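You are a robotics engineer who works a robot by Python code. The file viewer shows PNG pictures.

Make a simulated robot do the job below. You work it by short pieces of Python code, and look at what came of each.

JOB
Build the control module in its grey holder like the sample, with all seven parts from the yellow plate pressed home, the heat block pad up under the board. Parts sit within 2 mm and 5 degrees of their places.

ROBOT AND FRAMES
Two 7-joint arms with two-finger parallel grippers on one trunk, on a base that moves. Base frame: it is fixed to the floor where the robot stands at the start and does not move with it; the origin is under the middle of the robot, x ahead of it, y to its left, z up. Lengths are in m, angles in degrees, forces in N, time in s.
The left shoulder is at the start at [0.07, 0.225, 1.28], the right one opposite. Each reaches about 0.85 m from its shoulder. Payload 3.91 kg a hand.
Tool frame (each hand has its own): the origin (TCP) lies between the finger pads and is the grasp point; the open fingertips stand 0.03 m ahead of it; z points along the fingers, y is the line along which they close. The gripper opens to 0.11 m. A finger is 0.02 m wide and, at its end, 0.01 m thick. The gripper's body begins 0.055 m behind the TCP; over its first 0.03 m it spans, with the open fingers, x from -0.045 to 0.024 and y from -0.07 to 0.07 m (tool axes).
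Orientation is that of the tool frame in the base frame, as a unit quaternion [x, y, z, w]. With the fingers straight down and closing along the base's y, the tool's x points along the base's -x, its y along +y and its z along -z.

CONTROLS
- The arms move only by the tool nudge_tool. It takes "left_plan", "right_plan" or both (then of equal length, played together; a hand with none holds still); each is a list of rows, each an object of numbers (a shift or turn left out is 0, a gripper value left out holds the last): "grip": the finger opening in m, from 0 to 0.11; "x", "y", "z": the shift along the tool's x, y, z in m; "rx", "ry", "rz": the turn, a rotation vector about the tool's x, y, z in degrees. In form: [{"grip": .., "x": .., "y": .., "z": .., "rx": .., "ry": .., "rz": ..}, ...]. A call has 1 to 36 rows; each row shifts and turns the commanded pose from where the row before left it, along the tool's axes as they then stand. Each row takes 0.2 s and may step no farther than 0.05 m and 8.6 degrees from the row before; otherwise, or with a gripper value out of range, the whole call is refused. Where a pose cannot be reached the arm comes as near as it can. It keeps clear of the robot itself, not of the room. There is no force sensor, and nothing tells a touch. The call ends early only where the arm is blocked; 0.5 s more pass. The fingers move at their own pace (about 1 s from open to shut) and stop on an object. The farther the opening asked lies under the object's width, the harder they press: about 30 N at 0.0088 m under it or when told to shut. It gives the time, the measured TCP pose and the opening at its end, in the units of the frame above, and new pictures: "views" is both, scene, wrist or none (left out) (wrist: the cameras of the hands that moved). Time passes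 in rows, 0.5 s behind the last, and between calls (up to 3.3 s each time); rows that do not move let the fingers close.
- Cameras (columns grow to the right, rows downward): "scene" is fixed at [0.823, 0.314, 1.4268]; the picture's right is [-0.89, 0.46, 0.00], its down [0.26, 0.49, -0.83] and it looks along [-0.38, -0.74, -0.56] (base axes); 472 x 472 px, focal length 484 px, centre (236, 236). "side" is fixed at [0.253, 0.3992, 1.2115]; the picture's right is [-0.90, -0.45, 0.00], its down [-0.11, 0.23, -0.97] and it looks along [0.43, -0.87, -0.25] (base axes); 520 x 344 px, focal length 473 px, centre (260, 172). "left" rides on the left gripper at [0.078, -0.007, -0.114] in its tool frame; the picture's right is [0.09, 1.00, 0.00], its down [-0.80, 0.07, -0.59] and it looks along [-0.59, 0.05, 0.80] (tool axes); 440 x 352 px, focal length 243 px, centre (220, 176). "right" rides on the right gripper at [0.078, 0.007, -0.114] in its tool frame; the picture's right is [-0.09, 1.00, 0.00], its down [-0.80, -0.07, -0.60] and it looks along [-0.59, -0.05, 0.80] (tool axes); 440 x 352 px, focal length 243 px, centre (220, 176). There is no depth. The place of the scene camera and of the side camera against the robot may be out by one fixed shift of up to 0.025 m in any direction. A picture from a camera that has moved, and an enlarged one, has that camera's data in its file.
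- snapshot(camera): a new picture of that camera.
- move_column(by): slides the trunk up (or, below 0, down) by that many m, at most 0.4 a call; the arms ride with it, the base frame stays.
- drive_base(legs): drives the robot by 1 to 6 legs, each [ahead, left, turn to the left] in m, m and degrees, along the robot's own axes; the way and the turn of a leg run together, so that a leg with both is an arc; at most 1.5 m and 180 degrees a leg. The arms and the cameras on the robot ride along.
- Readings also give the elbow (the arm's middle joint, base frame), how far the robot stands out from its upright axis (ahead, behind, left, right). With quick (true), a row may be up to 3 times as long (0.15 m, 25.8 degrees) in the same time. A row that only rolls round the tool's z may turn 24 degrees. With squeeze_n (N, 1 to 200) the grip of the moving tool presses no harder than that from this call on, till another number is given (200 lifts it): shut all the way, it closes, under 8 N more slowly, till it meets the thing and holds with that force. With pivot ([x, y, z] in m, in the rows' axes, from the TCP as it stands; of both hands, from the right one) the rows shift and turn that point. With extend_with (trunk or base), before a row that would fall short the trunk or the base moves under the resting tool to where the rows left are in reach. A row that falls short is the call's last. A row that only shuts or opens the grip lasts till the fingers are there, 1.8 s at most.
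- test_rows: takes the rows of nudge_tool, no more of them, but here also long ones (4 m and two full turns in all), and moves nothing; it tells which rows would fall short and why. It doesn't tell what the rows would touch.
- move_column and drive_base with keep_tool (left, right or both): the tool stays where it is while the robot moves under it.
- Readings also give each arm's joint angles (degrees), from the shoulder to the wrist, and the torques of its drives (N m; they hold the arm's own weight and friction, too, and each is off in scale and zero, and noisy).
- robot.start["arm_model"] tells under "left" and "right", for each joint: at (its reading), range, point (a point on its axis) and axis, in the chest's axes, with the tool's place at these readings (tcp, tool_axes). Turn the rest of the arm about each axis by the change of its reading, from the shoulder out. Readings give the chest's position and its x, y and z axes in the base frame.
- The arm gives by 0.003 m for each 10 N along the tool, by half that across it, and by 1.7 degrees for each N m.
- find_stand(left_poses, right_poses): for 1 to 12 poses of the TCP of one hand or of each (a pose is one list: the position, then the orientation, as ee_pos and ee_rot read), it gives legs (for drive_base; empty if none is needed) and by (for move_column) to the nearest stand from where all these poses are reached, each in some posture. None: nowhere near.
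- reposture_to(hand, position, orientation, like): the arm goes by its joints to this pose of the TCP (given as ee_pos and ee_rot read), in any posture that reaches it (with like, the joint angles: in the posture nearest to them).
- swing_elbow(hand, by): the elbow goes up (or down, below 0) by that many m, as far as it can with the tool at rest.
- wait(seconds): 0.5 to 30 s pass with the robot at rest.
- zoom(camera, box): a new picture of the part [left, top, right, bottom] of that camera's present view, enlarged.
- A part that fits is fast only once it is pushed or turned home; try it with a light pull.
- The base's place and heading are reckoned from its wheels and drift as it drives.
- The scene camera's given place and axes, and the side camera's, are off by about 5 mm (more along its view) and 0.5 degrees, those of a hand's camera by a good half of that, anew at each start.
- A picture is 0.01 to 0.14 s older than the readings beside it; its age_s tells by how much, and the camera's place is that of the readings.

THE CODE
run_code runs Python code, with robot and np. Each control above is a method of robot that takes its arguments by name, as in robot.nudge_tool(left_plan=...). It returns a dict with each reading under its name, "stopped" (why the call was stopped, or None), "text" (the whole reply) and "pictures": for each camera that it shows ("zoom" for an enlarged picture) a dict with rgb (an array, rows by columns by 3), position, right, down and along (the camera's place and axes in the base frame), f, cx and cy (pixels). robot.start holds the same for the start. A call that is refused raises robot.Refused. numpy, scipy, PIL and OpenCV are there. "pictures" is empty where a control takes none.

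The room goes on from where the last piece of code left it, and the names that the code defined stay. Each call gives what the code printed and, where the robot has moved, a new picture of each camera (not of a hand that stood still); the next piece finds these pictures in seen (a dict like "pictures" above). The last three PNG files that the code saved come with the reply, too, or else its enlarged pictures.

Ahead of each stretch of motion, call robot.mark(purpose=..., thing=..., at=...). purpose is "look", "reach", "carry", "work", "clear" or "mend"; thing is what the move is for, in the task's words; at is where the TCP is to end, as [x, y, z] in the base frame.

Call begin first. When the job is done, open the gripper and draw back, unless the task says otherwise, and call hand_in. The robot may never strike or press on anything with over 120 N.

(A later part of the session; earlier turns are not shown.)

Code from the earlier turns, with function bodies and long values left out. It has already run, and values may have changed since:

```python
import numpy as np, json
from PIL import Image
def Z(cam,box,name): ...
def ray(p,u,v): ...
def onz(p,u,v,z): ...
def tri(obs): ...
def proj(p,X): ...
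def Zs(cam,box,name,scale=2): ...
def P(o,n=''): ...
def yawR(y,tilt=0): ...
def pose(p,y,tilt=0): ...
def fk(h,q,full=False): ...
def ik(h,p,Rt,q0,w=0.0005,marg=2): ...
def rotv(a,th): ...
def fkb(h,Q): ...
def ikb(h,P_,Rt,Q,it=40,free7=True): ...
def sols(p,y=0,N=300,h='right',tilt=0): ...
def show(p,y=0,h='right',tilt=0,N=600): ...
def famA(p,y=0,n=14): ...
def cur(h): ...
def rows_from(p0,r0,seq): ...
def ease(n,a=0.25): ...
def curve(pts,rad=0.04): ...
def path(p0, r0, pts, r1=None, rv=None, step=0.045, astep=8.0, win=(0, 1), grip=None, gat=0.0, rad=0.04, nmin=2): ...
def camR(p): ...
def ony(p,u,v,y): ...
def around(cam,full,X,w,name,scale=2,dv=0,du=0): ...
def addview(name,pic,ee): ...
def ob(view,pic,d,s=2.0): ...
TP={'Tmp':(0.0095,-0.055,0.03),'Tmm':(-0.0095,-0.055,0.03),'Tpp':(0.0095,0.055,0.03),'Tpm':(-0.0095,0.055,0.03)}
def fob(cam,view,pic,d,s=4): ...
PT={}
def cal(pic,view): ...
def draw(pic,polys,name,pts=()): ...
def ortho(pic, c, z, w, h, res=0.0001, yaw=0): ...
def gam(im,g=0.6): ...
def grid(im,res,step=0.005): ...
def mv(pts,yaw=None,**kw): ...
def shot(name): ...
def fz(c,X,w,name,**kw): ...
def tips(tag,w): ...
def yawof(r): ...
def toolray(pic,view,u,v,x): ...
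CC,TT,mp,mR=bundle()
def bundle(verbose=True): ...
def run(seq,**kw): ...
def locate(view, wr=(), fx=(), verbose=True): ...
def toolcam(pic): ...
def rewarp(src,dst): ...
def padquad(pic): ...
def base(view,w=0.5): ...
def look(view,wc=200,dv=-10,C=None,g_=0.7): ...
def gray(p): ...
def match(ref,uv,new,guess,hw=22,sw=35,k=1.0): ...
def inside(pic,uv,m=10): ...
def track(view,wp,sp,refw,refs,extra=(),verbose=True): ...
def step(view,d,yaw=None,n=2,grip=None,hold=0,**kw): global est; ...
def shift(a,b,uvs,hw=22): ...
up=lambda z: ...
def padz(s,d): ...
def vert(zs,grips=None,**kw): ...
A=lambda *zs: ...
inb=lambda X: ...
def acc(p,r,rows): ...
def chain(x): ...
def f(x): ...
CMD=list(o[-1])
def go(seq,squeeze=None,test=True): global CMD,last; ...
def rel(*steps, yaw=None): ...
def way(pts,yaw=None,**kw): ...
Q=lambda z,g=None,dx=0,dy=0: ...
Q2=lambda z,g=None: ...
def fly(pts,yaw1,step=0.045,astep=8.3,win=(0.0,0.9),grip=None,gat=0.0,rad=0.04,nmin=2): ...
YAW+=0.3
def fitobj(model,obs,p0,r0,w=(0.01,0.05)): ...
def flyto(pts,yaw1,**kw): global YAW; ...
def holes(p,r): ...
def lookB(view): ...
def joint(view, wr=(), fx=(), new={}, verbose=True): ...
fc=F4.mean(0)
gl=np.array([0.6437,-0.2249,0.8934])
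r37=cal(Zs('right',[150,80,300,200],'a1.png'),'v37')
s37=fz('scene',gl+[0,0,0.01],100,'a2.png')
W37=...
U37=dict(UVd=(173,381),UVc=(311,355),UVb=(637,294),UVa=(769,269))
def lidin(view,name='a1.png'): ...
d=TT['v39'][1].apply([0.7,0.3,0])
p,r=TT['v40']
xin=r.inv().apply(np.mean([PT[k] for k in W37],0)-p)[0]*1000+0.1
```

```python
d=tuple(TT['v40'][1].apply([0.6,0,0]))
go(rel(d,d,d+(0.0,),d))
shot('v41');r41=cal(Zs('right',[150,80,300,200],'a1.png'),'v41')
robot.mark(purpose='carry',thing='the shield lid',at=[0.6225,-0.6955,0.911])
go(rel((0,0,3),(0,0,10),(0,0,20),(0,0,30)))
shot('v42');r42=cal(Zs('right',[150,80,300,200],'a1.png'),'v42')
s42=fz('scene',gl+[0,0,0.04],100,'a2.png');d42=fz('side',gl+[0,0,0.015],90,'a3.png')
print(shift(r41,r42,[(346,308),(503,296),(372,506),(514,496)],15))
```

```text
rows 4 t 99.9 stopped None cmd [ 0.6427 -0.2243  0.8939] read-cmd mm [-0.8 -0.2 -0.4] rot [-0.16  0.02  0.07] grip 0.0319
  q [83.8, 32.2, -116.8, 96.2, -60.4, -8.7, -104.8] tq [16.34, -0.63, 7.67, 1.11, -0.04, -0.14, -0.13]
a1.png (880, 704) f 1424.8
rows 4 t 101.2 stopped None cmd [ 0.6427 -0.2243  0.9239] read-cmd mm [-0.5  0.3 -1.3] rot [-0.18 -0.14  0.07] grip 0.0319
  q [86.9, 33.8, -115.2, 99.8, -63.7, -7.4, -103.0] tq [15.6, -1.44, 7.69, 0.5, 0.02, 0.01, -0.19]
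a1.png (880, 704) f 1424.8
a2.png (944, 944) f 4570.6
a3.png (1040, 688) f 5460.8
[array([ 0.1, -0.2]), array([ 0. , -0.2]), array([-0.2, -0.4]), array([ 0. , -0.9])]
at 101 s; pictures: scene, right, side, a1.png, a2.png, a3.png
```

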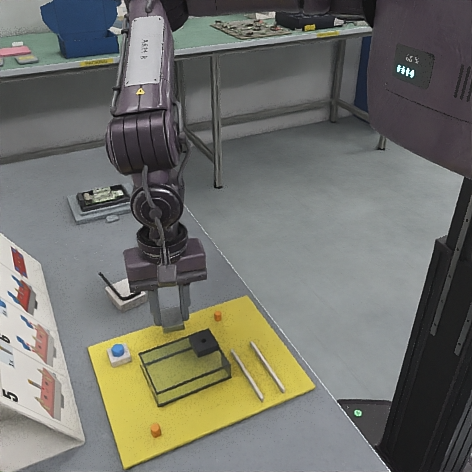

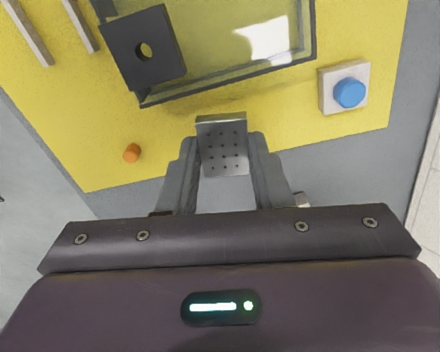

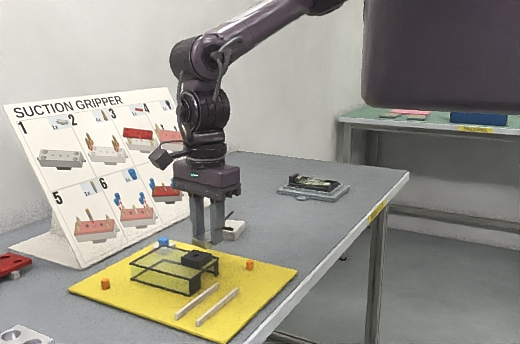

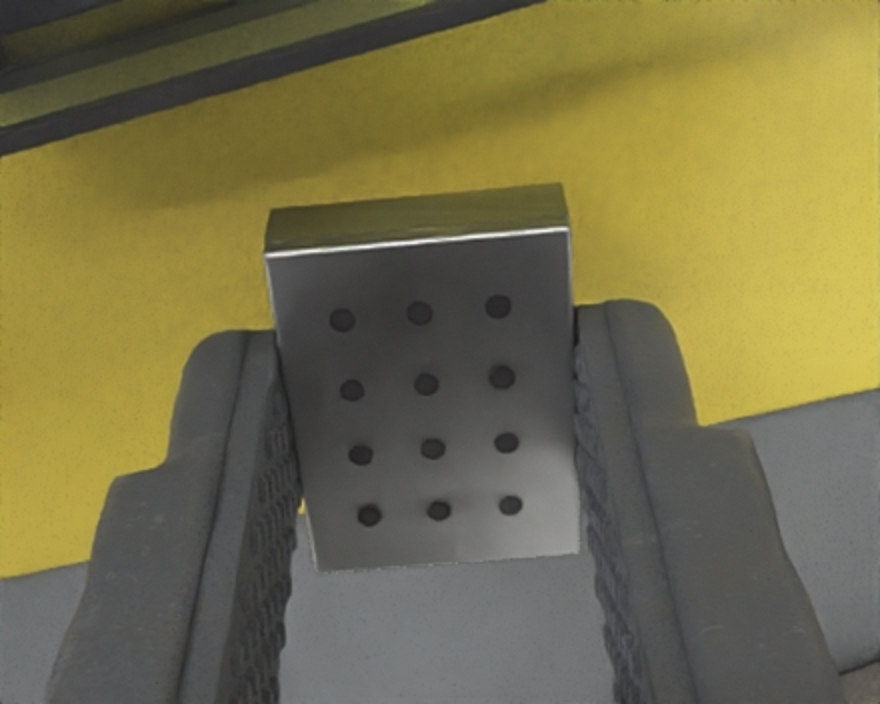

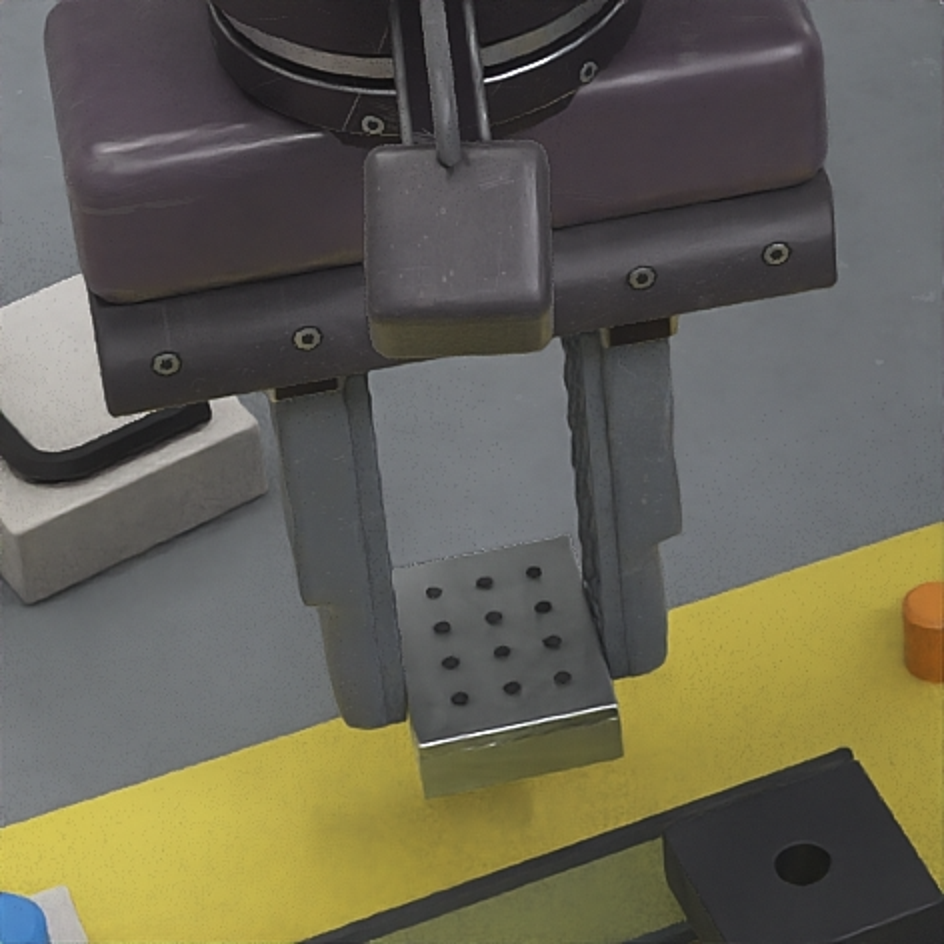

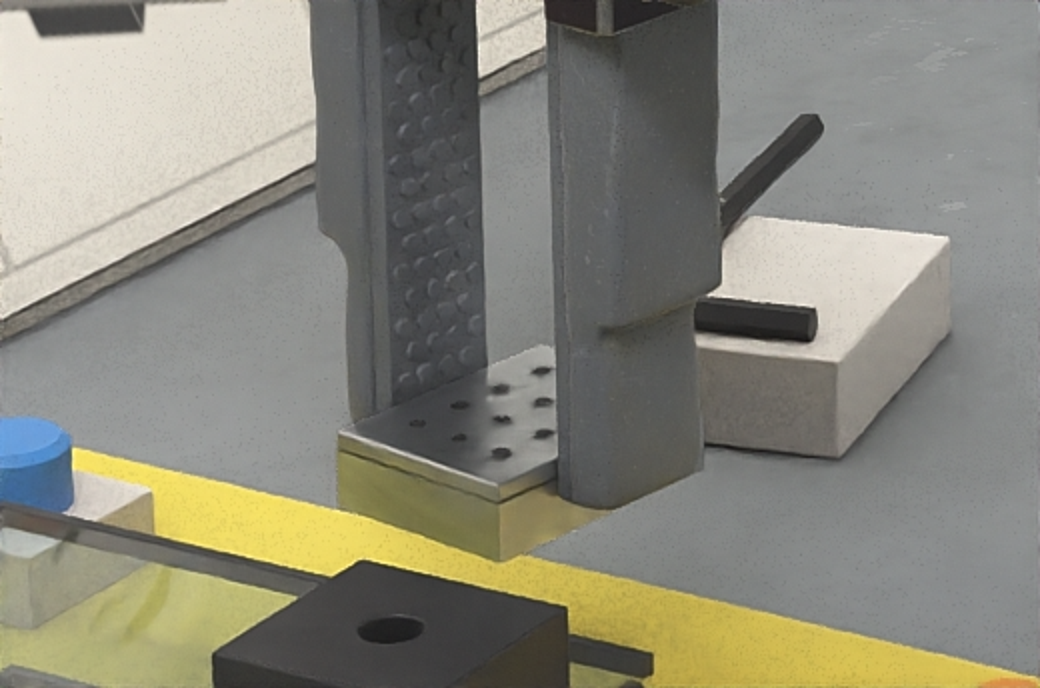

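```python
tips('42',0.0319)
a,b,c=r42,s42,d42
p,r,o=joint('v42',[],[(b,dict(UVd=(166,363),UVc=(307,338),UVb=(641,277),UVa=(777,253)))],dict(
 e41=[(a,498,306),(b,460,698),(c,417,423)],e43=[(a,342,320),(b,562,678),(c,501,454)],e11=[(a,510,505),(b,433,592),(c,541,371)],e13=[(a,369,515),(b,533,572)],
 tpp=[(a,569,227),(b,418,745),(c,338,433)],tpm=[(a,265,254),(b,618,705),(c,498,489)],tmp=[(a,579,553),(c,542,346)],tmm=[(a,317,572),(b,570,537)],
 bpp=[(a,561,182),(b,427,799),(c,340,508)],bpm=[(a,271,209),(b,624,755),(c,501,562)]))
for n in o: TP['L'+n]=r.inv().apply(o[n]-p);print(n,TP['L'+n]*1000)
Lc=np.mean([TP['L'+k] for k in ('tpp','tpm','tmp','tmm')],0);print(Lc*1000,np.mean([TP['L'+k] for k in ('e41','e43','e11','e13')],0)*1000)
tg=np.array([fc[0],fc[1],0.9195])-yawR(177.55).apply([Lc[0]+0.0003,Lc[1],0])-np.array([0.0002,0.0014,-0.0004])
p0=CMD[0]
flyto([(p0[0],p0[1],0.96),(tg[0],tg[1],0.96),tg],177.55,win=(0.08,0.85),step=0.042,tail=[(0,0,0)])
def lookL(view):
    w=shot(view)
    a=cal(Zs('right',[150,60,300,180],'a0.png'),view);aw=cal(Zs('right',[70,0,370,240],'a0.png'),view)
    b=fz('scene',np.array([0.624,-0.695,0.885]),45,'a0.png');c=fz('side',np.array([0.624,-0.695,0.885]),45,'a0.png')
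    Image.fromarray(gam(a['rgb'],0.8)).save('a1.png');Image.fromarray(gam(b['rgb'],0.7)).save('a2.png');Image.fromarray(gam(c['rgb'],0.7)).save('a3.png')
    return a,aw,b,c
r43,r43w,s43,d43=lookL('v43')
```

```text
v42 TCP [ 0.643  -0.2239  0.9228] yaw -102.17 z [ 0.0039 -0.003  -1.    ] true-cmd [ 0.4  0.3 -1.1] res [-0.2 -0.2 -0.3 -0.3  0.2  0.3 -0.9  0.2  0.1  0.2  0.3  0.2 -0.1 -0.   0.5 -0.2  0.5  0.1  0.4 -0.3  0.4  0.1  0.6  0.5  0.3 -0.3  0.2 -0.   0.3 -0.1  0.6
  0.1  1.   0.6  0.3 -0.4 -0.1 -0.3 -0.3  0.4  0.6 -0.4 -0.   0.  -0.   0.  -0.2  0.  -0.3  0.1 -0.2  0.  -0.2  0.2  0.  -0.1 -0.3  0.2 -0.3  0.5 -0.  -0.1
  0.8  0.6  0.  -0.6 -0.9  0.3]
   e41 [ 0.6536 -0.2127  0.899 ]
   e43 [ 0.6373 -0.2095  0.8986]
   e11 [ 0.6484 -0.2379  0.8988]
   e13 [ 0.6324 -0.2337  0.8999]
   tpp [ 0.663  -0.2067  0.8981]
   tpm [ 0.6318 -0.2002  0.8979]
   tmp [ 0.6544 -0.2476  0.8981]
   tmm [ 0.6229 -0.2417  0.8969]
   bpp [ 0.6631 -0.2064  0.8865]
   bpm [ 0.6317 -0.1998  0.887 ]
e41 [13.2552  7.8728 23.821 ]
e43 [12.9496 -8.7768 24.1712]
e11 [-12.5096   8.0967  24.0903]
e13 [-11.6927  -8.4247  22.9258]
tpp [21.125  15.733  24.7281]
tpm [ 20.9194 -16.0879  24.7668]
tmp [-20.7208  15.9984  24.8751]
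tmm [-21.5933 -16.0298  25.8654]
bpp [21.4091 15.7308 36.2979]
bpm [ 21.2356 -16.3278  35.719 ]
[-0.0674 -0.0966 25.0589] [ 0.5006 -0.308  23.7521]
rows 16 t 105.4 stopped None cmd [ 0.6236 -0.697   0.9199] read-cmd mm [ 0.9  0.3 -1.3] rot [-0.11  0.    0.04] grip 0.0319
  q [81.5, 71.1, -115.0, 57.6, -59.7, 14.5, -96.5] tq [11.88, 2.31, 5.7, -1.68, 0.03, -0.08, -0.13]
a0.png (880, 704) f 1424.8
a0.png (880, 704) f 712.4
a0.png (944, 944) f 10157.0
a0.png (1040, 688) f 10910.2
at 105 s; pictures: scene, right, side, a1.png, a2.png, a3.png
```

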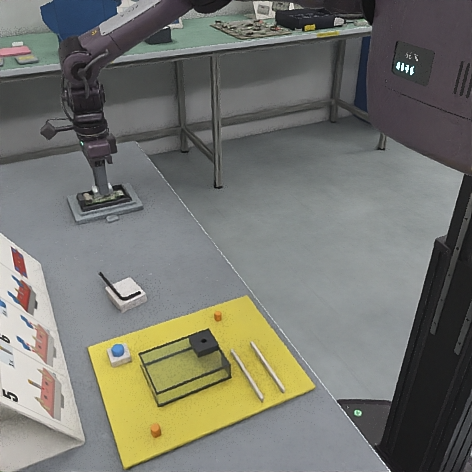

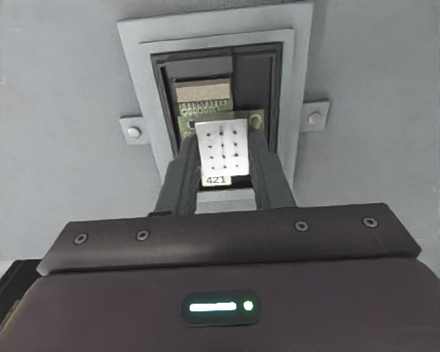

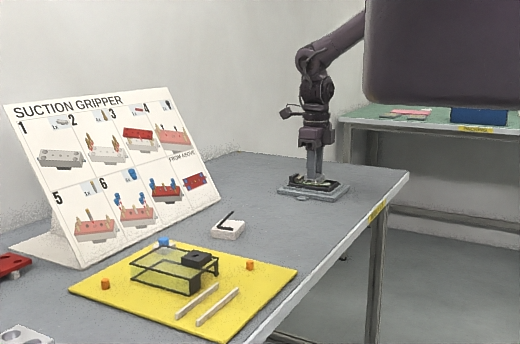

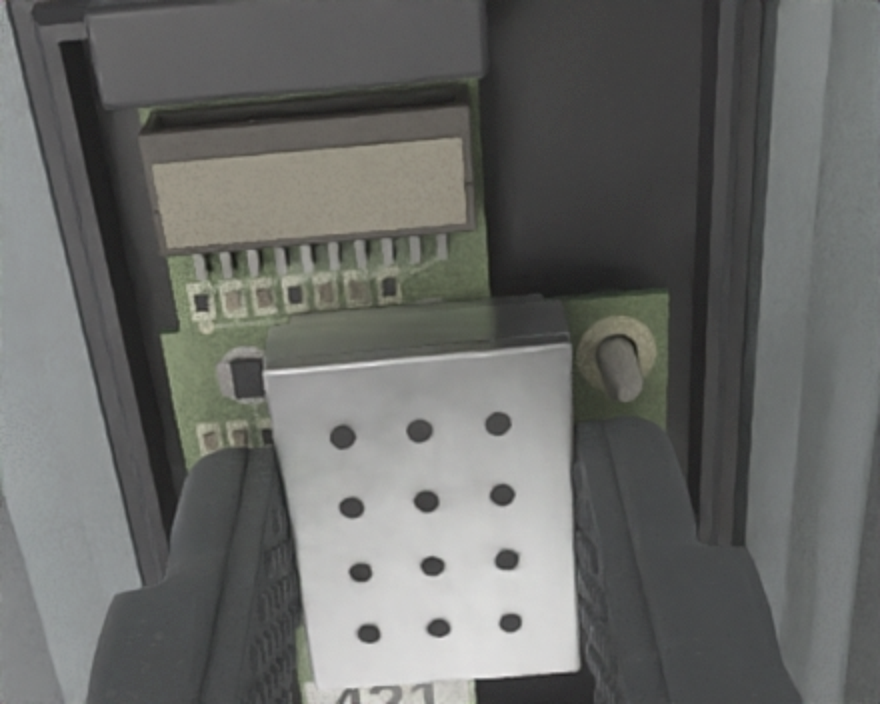

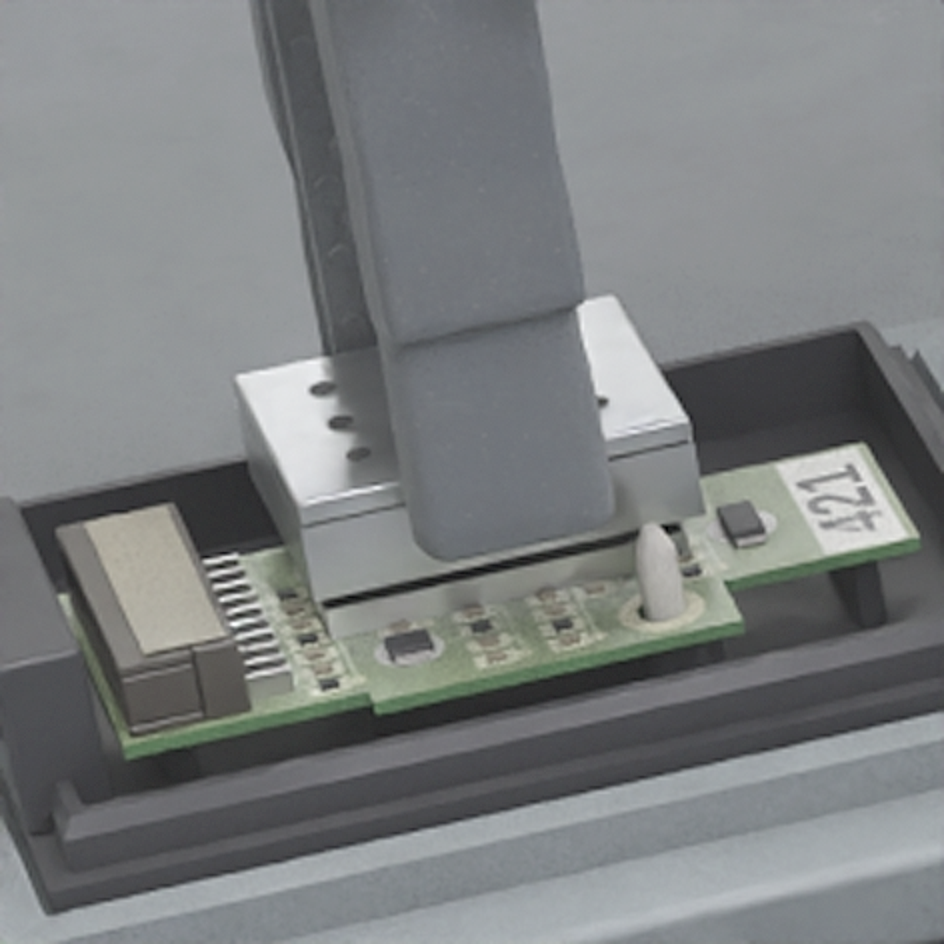

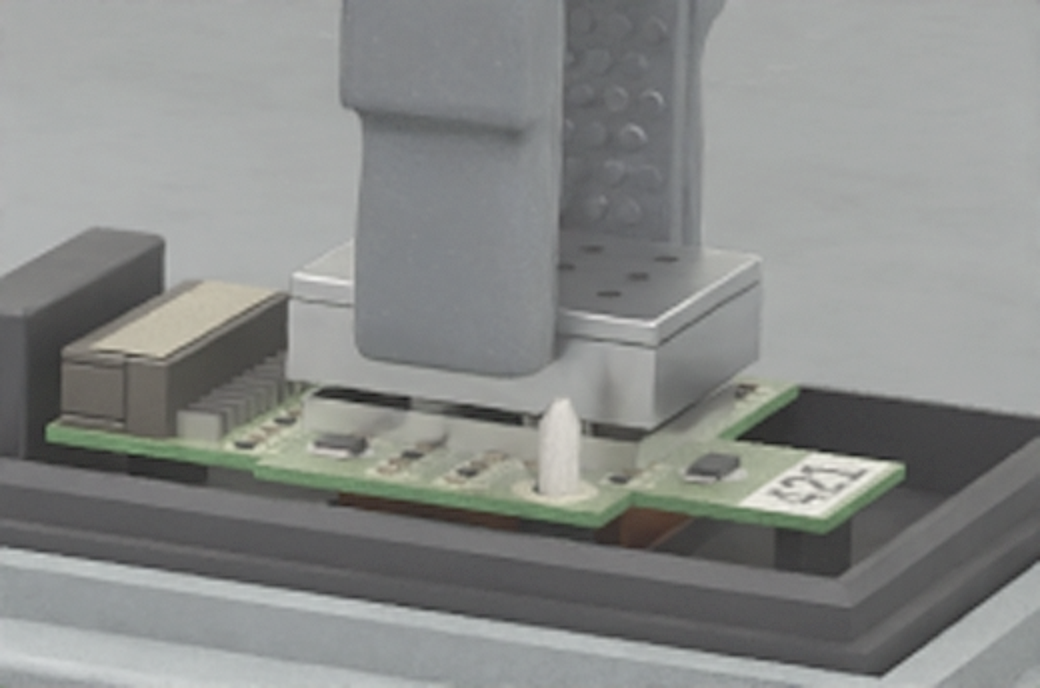

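```python
a,b,c=r43,s43,d43
W43=dict(tF=(626,395),gC=(668,291),gD=(161,335),Qmp=(104,106),Qmm=(486,76))
W43w={k:tuple(np.array(uv)) for k,uv in dict(scrN=((133-70)*880/300,131.5*880/300),scrF=((315-70)*880/300,118.5*880/300)).items()}
p,r,o=joint('v43',[(a,W43)],[],dict(
 tpp=[(a,570,344),(b,236,377)],tpm=[(a,265,371),(b,301,505),(c,290,274)],tmp=[(a,579,670),(b,614,295),(c,762,258)],tmm=[(a,317,689),(b,690,422),(c,656,323)],
 bpm=[(a,271,326),(b,314,602),(c,287,375)],e41=[(a,498,423),(b,322,388)],e43=[(a,342,437),(b,358,454)],e11=[(a,510,622),(c,667,259)],e13=[(a,369,633),(c,610,294),(b,600,401)]))
T4=np.array([o[k] for k in ('tpp','tpm','tmp','tmm')]);lc=T4.mean(0);e=(T4[0]-T4[2]+T4[1]-T4[3])/2;e2=(T4[1]-T4[0]+T4[3]-T4[2])/2
print('lid centre',lc,'minus frame mm',(lc-fc)*1000,np.linalg.norm(e),np.linalg.norm(e2),np.degrees(np.arctan2(e[1],e[0])),np.degrees(np.arctan2(-e2[0],e2[1])))
print('dots',np.mean([o[k] for k in ('e41','e43','e11','e13')],0),'in tool',r.inv().apply(lc-p)*1000)
P([(b,703,513),(c,653,430)],'bmm')
print('posts in tool',r.inv().apply(PT['tF']-p)*1000,r.inv().apply(PT['tN']-p)*1000)
```

```text
v43 TCP [ 0.6239 -0.696   0.9191] yaw 177.43 z [-0.0008  0.0022 -1.    ] true-cmd [ 0.3  1.  -0.8] res [-0.2 -0.1 -0.3  0.4 -0.4 -0.3  1.4 -0.4  0.7 -0.3  0.1  0.3 -0.4  0.3 -0.3  0.  -1.  -0.2  1.1  0.5  0.  -0.3  0.5  0.  -0.1 -0.4 -0.1  0.1 -0.4 -0.6  0.
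  0.8 -0.2 -0.3  0.  -0.8  0.2  0.6 -0.  -0.1  0.1 -0.1  0.   0.  -0.   0.   0.1  0.1 -0.2  0.1 -0.   0.4  0.3  0.2 -0.8  0.3  0.3  0.7  0.4  0.1  0.  -0.5]
   tpp [ 0.6439 -0.7126  0.8934]
   tpm [ 0.6452 -0.6806  0.8936]
   tmp [ 0.6021 -0.711   0.8935]
   tmm [ 0.6032 -0.679   0.8935]
   bpm [ 0.6455 -0.6804  0.8822]
   e41 [ 0.6363 -0.7043  0.8941]
   e43 [ 0.6368 -0.6875  0.8942]
   e11 [ 0.6104 -0.7033  0.8941]
   e13 [ 0.6109 -0.6866  0.8941]
lid centre [ 0.6236 -0.6958  0.8935] minus frame mm [-0.4788 -0.3136 14.027 ] 0.04189814762776406 0.032053976805636826 -2.1912861491412072 -2.1325786979378267
dots [ 0.6236 -0.6955  0.8941] in tool [-0.31   -0.0932 25.6257]
bmm [ 0.6033 -0.6795  0.8818] [0.1 0.1]
posts in tool [11.2283 22.3577 32.6061] [-14.1463 -24.3953  32.7233]
at 105 s; pictures: none, as the robot has not moved
```

```python
go(rel((0.1,0.3,-1.8),(0.1,0.3,-3.4),(0.1,0.3,-4.6),(0.1,0.3,-4.6),yaw=-0.2));YAW-=0.2
r44,r44w,s44,d44=lookL('v44')
print('in hand',shift(r43,r44,[(342,437),(498,423),(369,633),(510,622)],15))
def shiftw(a,b,uvs,g=(0,0),hw=20,sw=45):
    return [np.round(np.array(match(a,uv,b,(uv[0]+g[0],uv[1]+g[1]),hw,sw)[0] or (np.nan,np.nan))-uv,1) for uv in uvs]
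print('lid side px',shiftw(d43,d44,[(656,323),(762,262),(292,276)],(0,35)),'board',shift(d43,d44,[(900,468),(60,430),(712,466)]))
print('lid scene px',shiftw(s43,s44,[(238,379),(301,507),(690,425),(614,297)],(0,30)))
```

```text
rows 4 t 106.3 stopped None cmd [ 0.6237 -0.6967  0.9153] read-cmd mm [ 1.1 -0.6  0. ] rot [-0.11  0.    0.24] grip 0.0319
  q [80.8, 70.5, -115.0, 56.9, -59.0, 14.9, -96.3] tq [11.65, 1.25, 6.1, -2.43, 0.11, -0.09, -0.15]
a0.png (880, 704) f 1424.8
a0.png (880, 704) f 712.4
a0.png (944, 944) f 10157.0
a0.png (1040, 688) f 10910.2
in hand [array([ 0.1, -0.1]), array([-0.1, -0.2]), array([0.1, 0. ]), array([-0.1, -0.1])]
lid side px [array([-7.1, 35.1]), array([-7. , 34.2]), array([21.3, 39.4])] board [array([-0.2, -0. ]), array([-0.,  0.]), array([0.1, 0. ])]
lid scene px [array([ 0.2, 34.4]), array([ 1. , 34.4]), array([-0.9, 33.5]), array([ 1.3, 33.9])]
at 106 s; pictures: scene, right, side, a1.png, a2.png, a3.png
```

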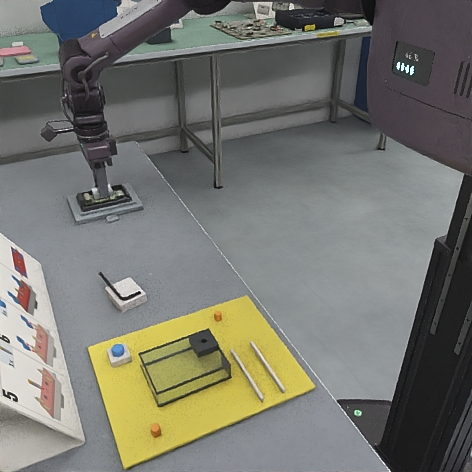

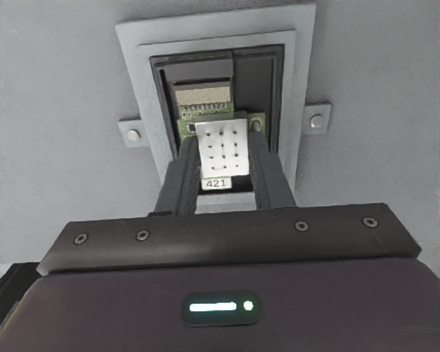

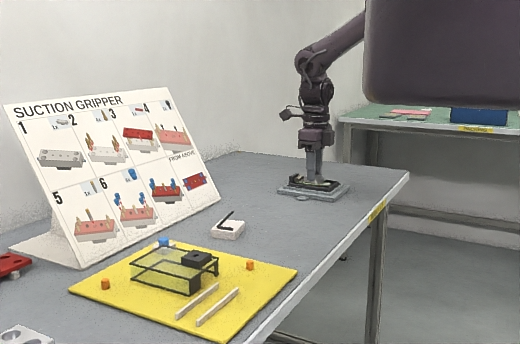

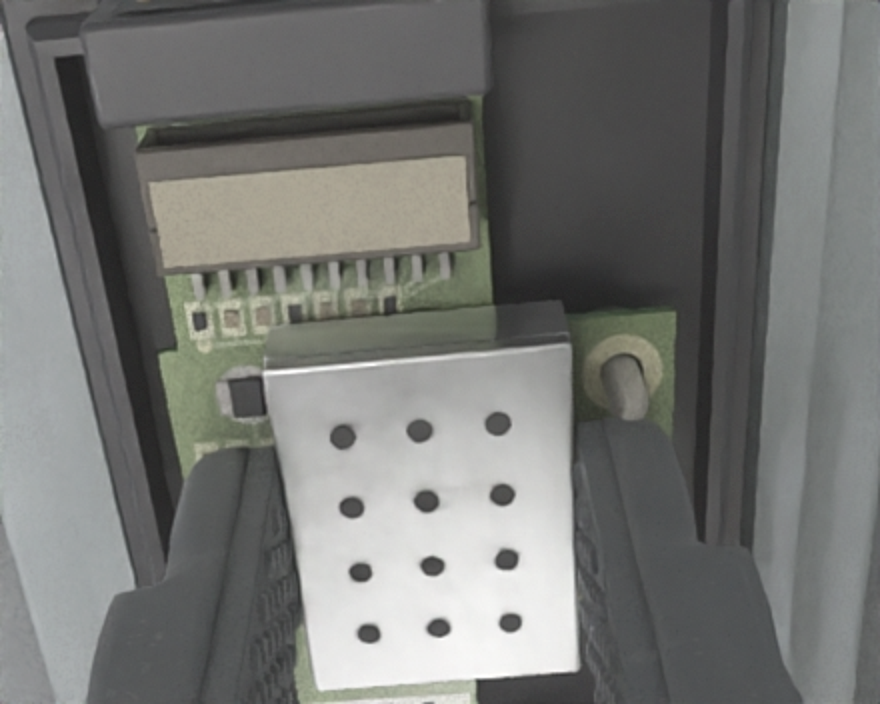

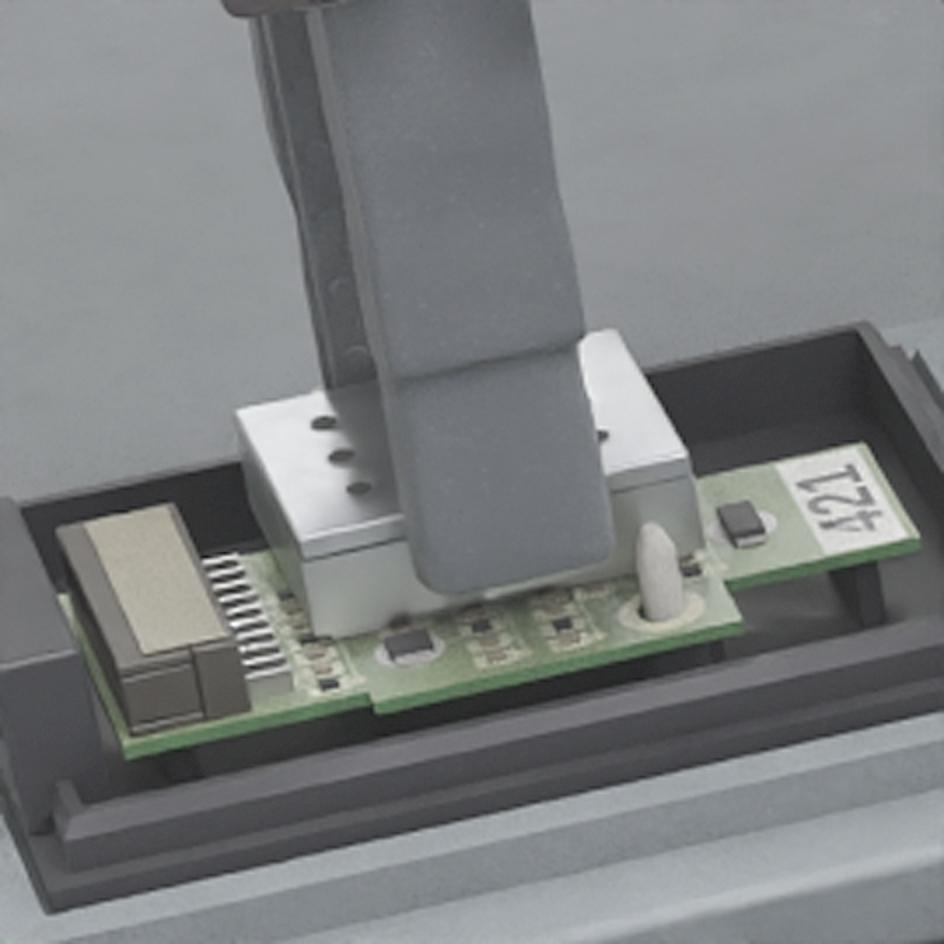

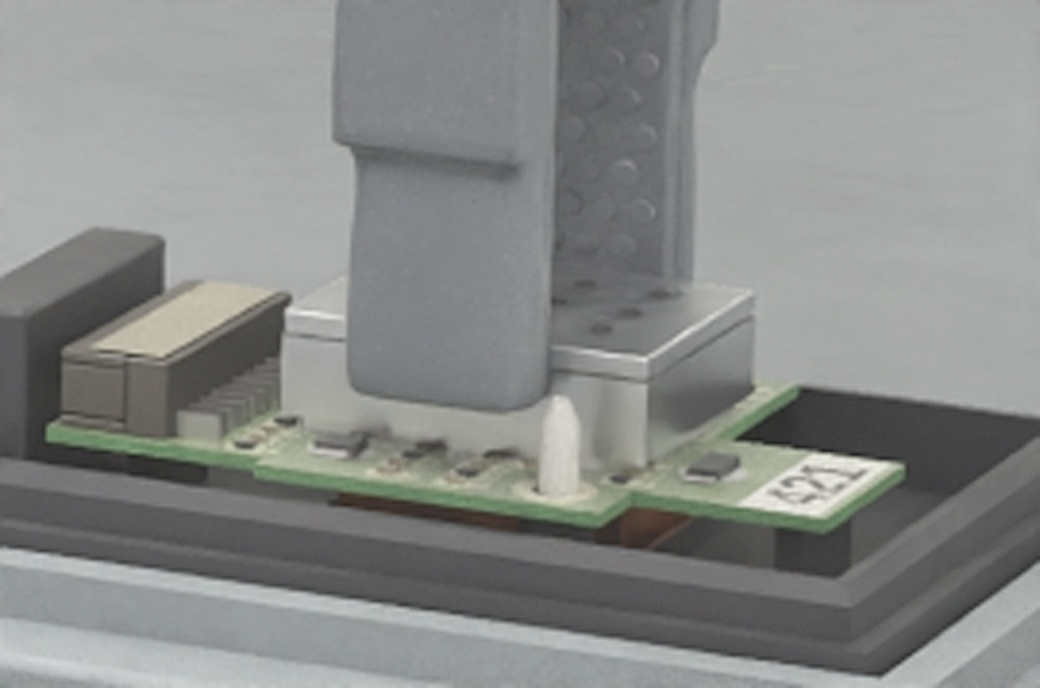

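```python
robot.mark(purpose='work',thing='the shield lid (press home)',at=[0.624,-0.6955,0.913])
go(rel((-0.2,0,-2),(-0.2,0,-4)))
d45=fz('side',np.array([0.624,-0.695,0.885]),45,'a0.png');r45=cal(Zs('right',[150,60,300,180],'a0.png'),'v44')
print('lid side px',shiftw(d44,d45,[(649,358),(754,295)],(0,15),sw=25),'board',shift(d44,d45,[(900,468),(60,430)]),'in hand',shift(r43,r45,[(342,437),(510,622)],15))
go(rel((0,0,-3.5),(0,0,-7),(0,0,-10.5),(0,0,-10.5)))
r46,r46w,s46,d46=lookL('v46')
print('lid side px',shiftw(d44,d46,[(649,358),(754,295)],(0,15),sw=25),'board',shift(d44,d46,[(900,468),(60,430)]),'in hand',shift(r43,r46,[(342,437),(510,622)],15))
```

```text
rows 2 t 107.0 stopped None cmd [ 0.6235 -0.6967  0.9113] read-cmd mm [-0.2  0.2  3.3] rot [-0.23 -0.11  0.24] grip 0.0319
  q [80.3, 70.3, -115.0, 56.7, -58.5, 14.9, -96.2] tq [8.9, 0.97, 4.3, -1.82, -0.11, 0.25, -0.16]
a0.png (1040, 688) f 10910.2
a0.png (880, 704) f 1424.8
lid side px [array([ 0.4, 17.8]), array([ 2.7, 15.8])] board [array([-0. ,  1.1]), array([-0.1,  0.1])] in hand [array([0.1, 0.1]), array([ 0.1, -0.1])]
rows 4 t 108.1 stopped None cmd [ 0.6235 -0.6967  0.9008] read-cmd mm [-0.3  0.3 13.3] rot [-0.35 -0.45  0.24] grip 0.0319
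  q [79.6, 69.8, -114.8, 55.7, -57.8, 15.4, -96.2] tq [2.57, -1.57, 0.61, 0.83, 0.04, 0.46, -0.09]
a0.png (880, 704) f 1424.8
a0.png (880, 704) f 712.4
a0.png (944, 944) f 10157.0
a0.png (1040, 688) f 10910.2
lid side px [array([ 0.3, 19.3]), array([ 2.2, 18.2])] board [array([0.2, 2.4]), array([-0. ,  2.3])] in hand [array([ 0.4, -0.1]), array([0.4, 1.4])]
at 108 s; pictures: scene, side, a1.png, a2.png, a3.png
```

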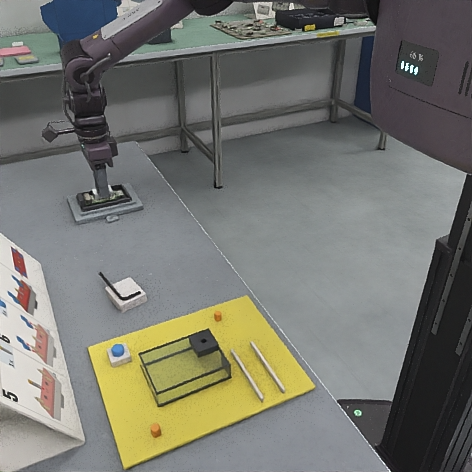

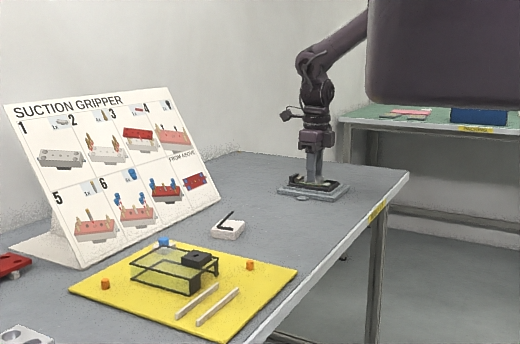

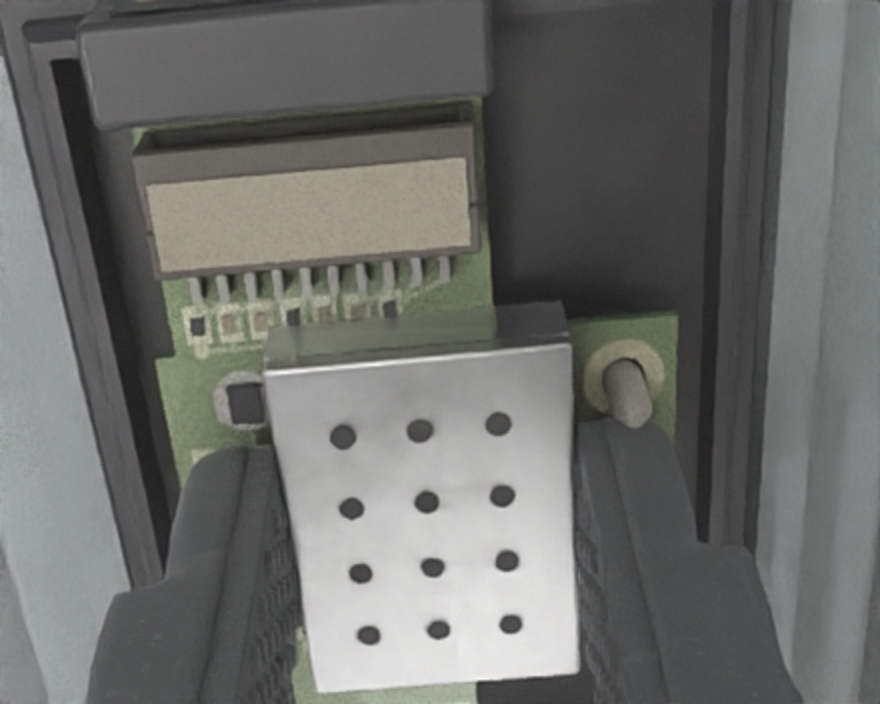

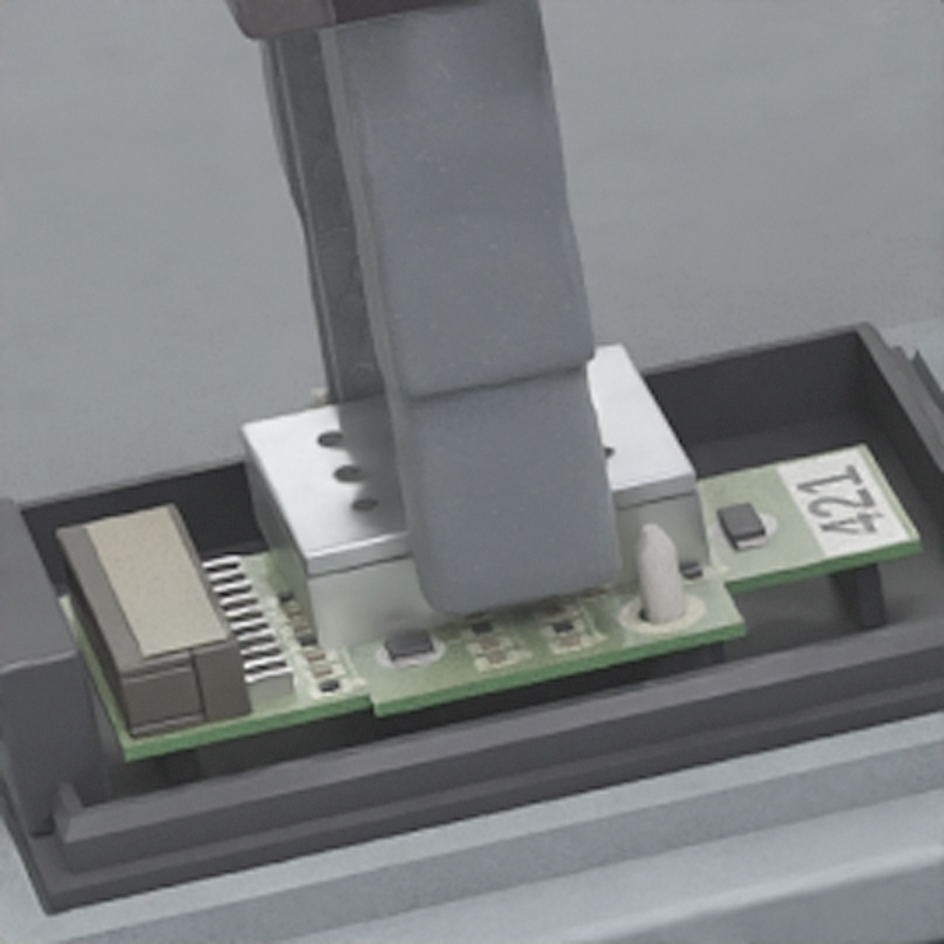

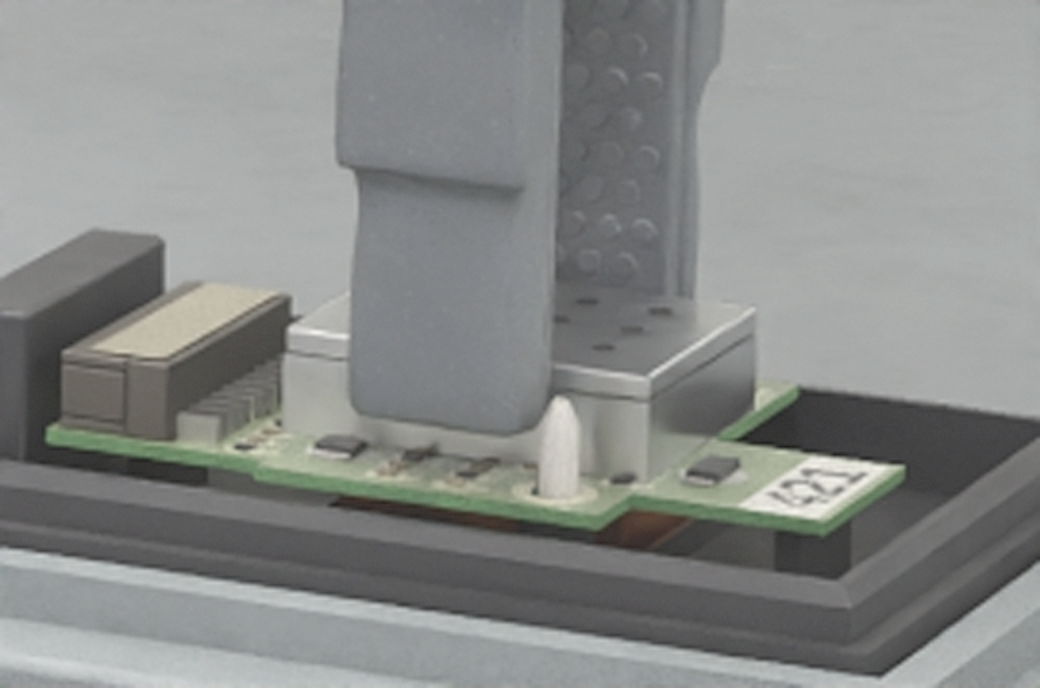

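```python
robot.mark(purpose='work',thing='the shield lid (light pull)',at=[0.624,-0.6955,0.916])
go(rel((0,0,5),(0,0,10),(0,0,13.5),(0,0,16.3),(0,0,16.3)))
r47,r47w,s47,d47=lookL('v47')
print('lid side px',shiftw(d46,d47,[(649,377),(756,313)],(0,-15),sw=25),'board',shiftw(d46,d47,[(900,470),(60,432),(712,470)],(0,-12),sw=25),'tray',shift(d46,d47,[(160,240),(850,580)]),'in hand',shift(r43,r47,[(342,437),(510,622)],15))
```

```text
rows 5 t 109.4 stopped None cmd [ 0.6235 -0.6967  0.9171] read-cmd mm [ 0.6 -0.1  0.8] rot [-0.   -0.    0.24] grip 0.0319
  q [80.8, 70.7, -114.6, 57.0, -59.4, 14.7, -96.6] tq [12.72, 1.87, 6.21, -2.12, 0.01, -0.07, -0.18]
a0.png (880, 704) f 1424.8
a0.png (880, 704) f 712.4
a0.png (944, 944) f 10157.0
a0.png (1040, 688) f 10910.2
lid side px [array([  0.7, -34.1]), array([ -0.1, -31.9])] board [array([  1.6, -34.3]), array([  0. , -27.9]), array([  2.7, -34.1])] tray [array([ 1.4, -2.1]), array([ 0.5, -1.8])] in hand [array([ 0.6, -0.5]), array([0.6, 1.4])]
at 109 s; pictures: scene, right, side, a1.png, a2.png, a3.png
```

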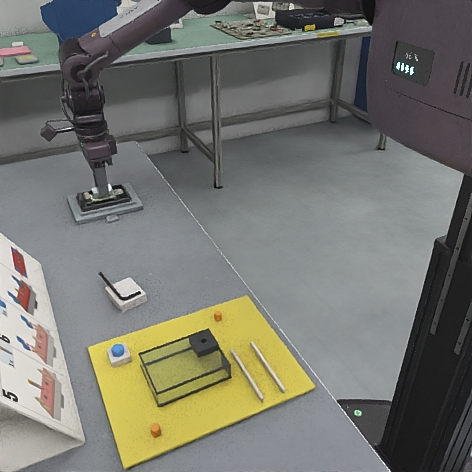

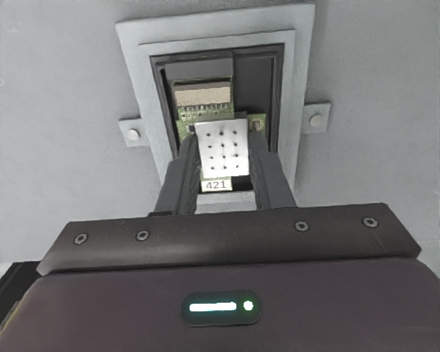

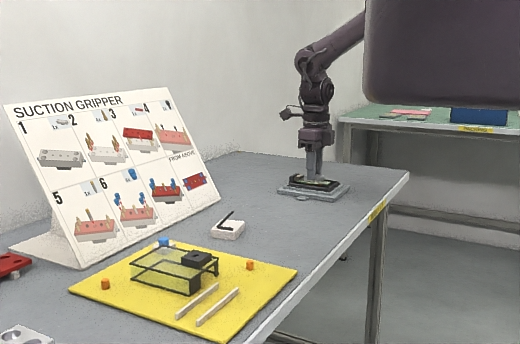

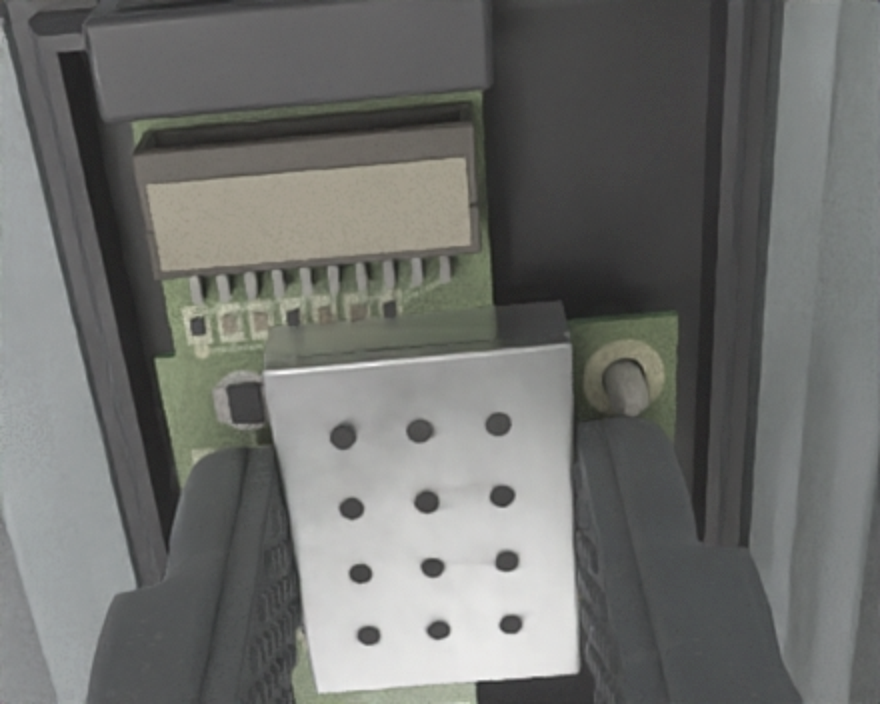

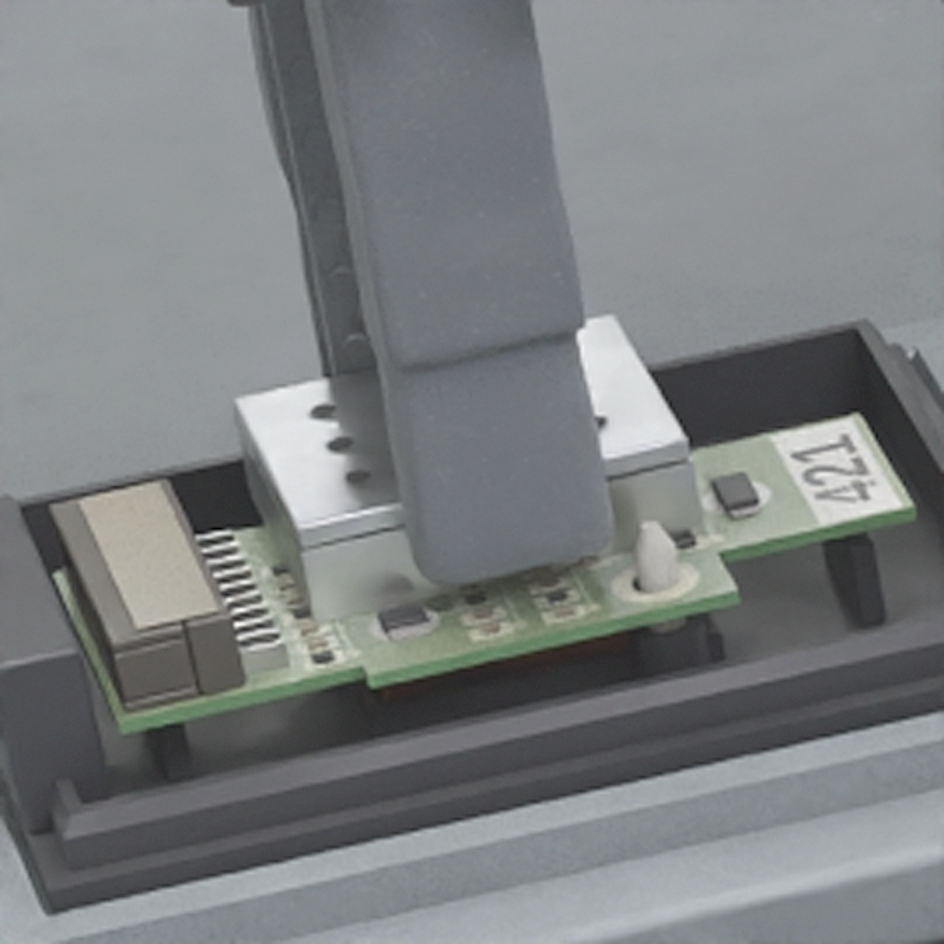

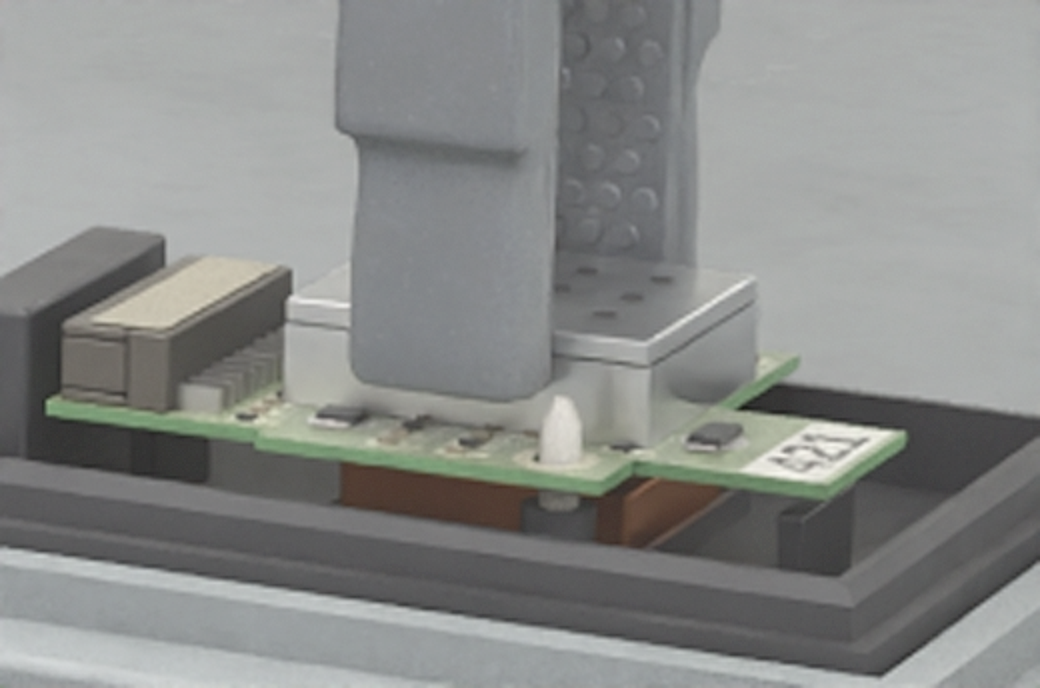

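```python
robot.mark(purpose='work',thing='the shield lid and board (press home)',at=[0.624,-0.6955,0.913])
go(rel((0,0,-3),(0,0,-6),(0,0,-10),(0,0,-10),(0,0,-6.5),(0,0,-4.2)))
robot.mark(purpose='clear',thing='the shield lid',at=[0.623,-0.6955,0.945])
go(rel((0,0,0,0.0358),(-0.5,0,0.5,0.0358),(-0.7,0,5),(-0.7,0,14),(-0.7,0,25),(-0.7,0,32)))
r48,r48w,s48,d48=lookL('v48')
print('lid',shift(d46,d48,[(649,377),(756,313)]),'board',shift(d44,d48,[(900,468),(60,430),(712,466)]),'tray',shift(d44,d48,[(160,240),(850,580)]))
```

```text
rows 6 t 110.8 stopped None cmd [ 0.6235 -0.6967  0.9129] read-cmd mm [ 0.2 -0.4  0. ] rot [-0.12 -0.11  0.24] grip 0.0319
  q [80.0, 70.4, -114.4, 56.5, -58.8, 14.9, -96.5] tq [12.79, 1.08, 5.6, -2.19, 0.48, -0.17, -0.13]
rows 6 t 112.4 stopped None cmd [ 0.6228 -0.6967  0.9449] read-cmd mm [ 2.3 -0.1  1.1] rot [-0.11  0.    0.24] grip 0.0359
  q [85.0, 73.3, -113.2, 59.9, -64.3, 12.3, -97.9] tq [11.46, 0.0, 6.09, -2.24, -0.13, 0.01, -0.13]
a0.png (880, 704) f 1424.8
a0.png (880, 704) f 712.4
a0.png (944, 944) f 10157.0
a0.png (1040, 688) f 10910.2
lid [array([-0.6, -3.6]), array([-3.6, -0.9])] board [array([-1.8,  0.7]), array([-1.5,  0.7]), array([-1.2,  1. ])] tray [array([ 0.7, -0.2]), array([ 0. , -0.2])]
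at 112 s; pictures: scene, right, side, a1.png, a2.png, a3.png
```

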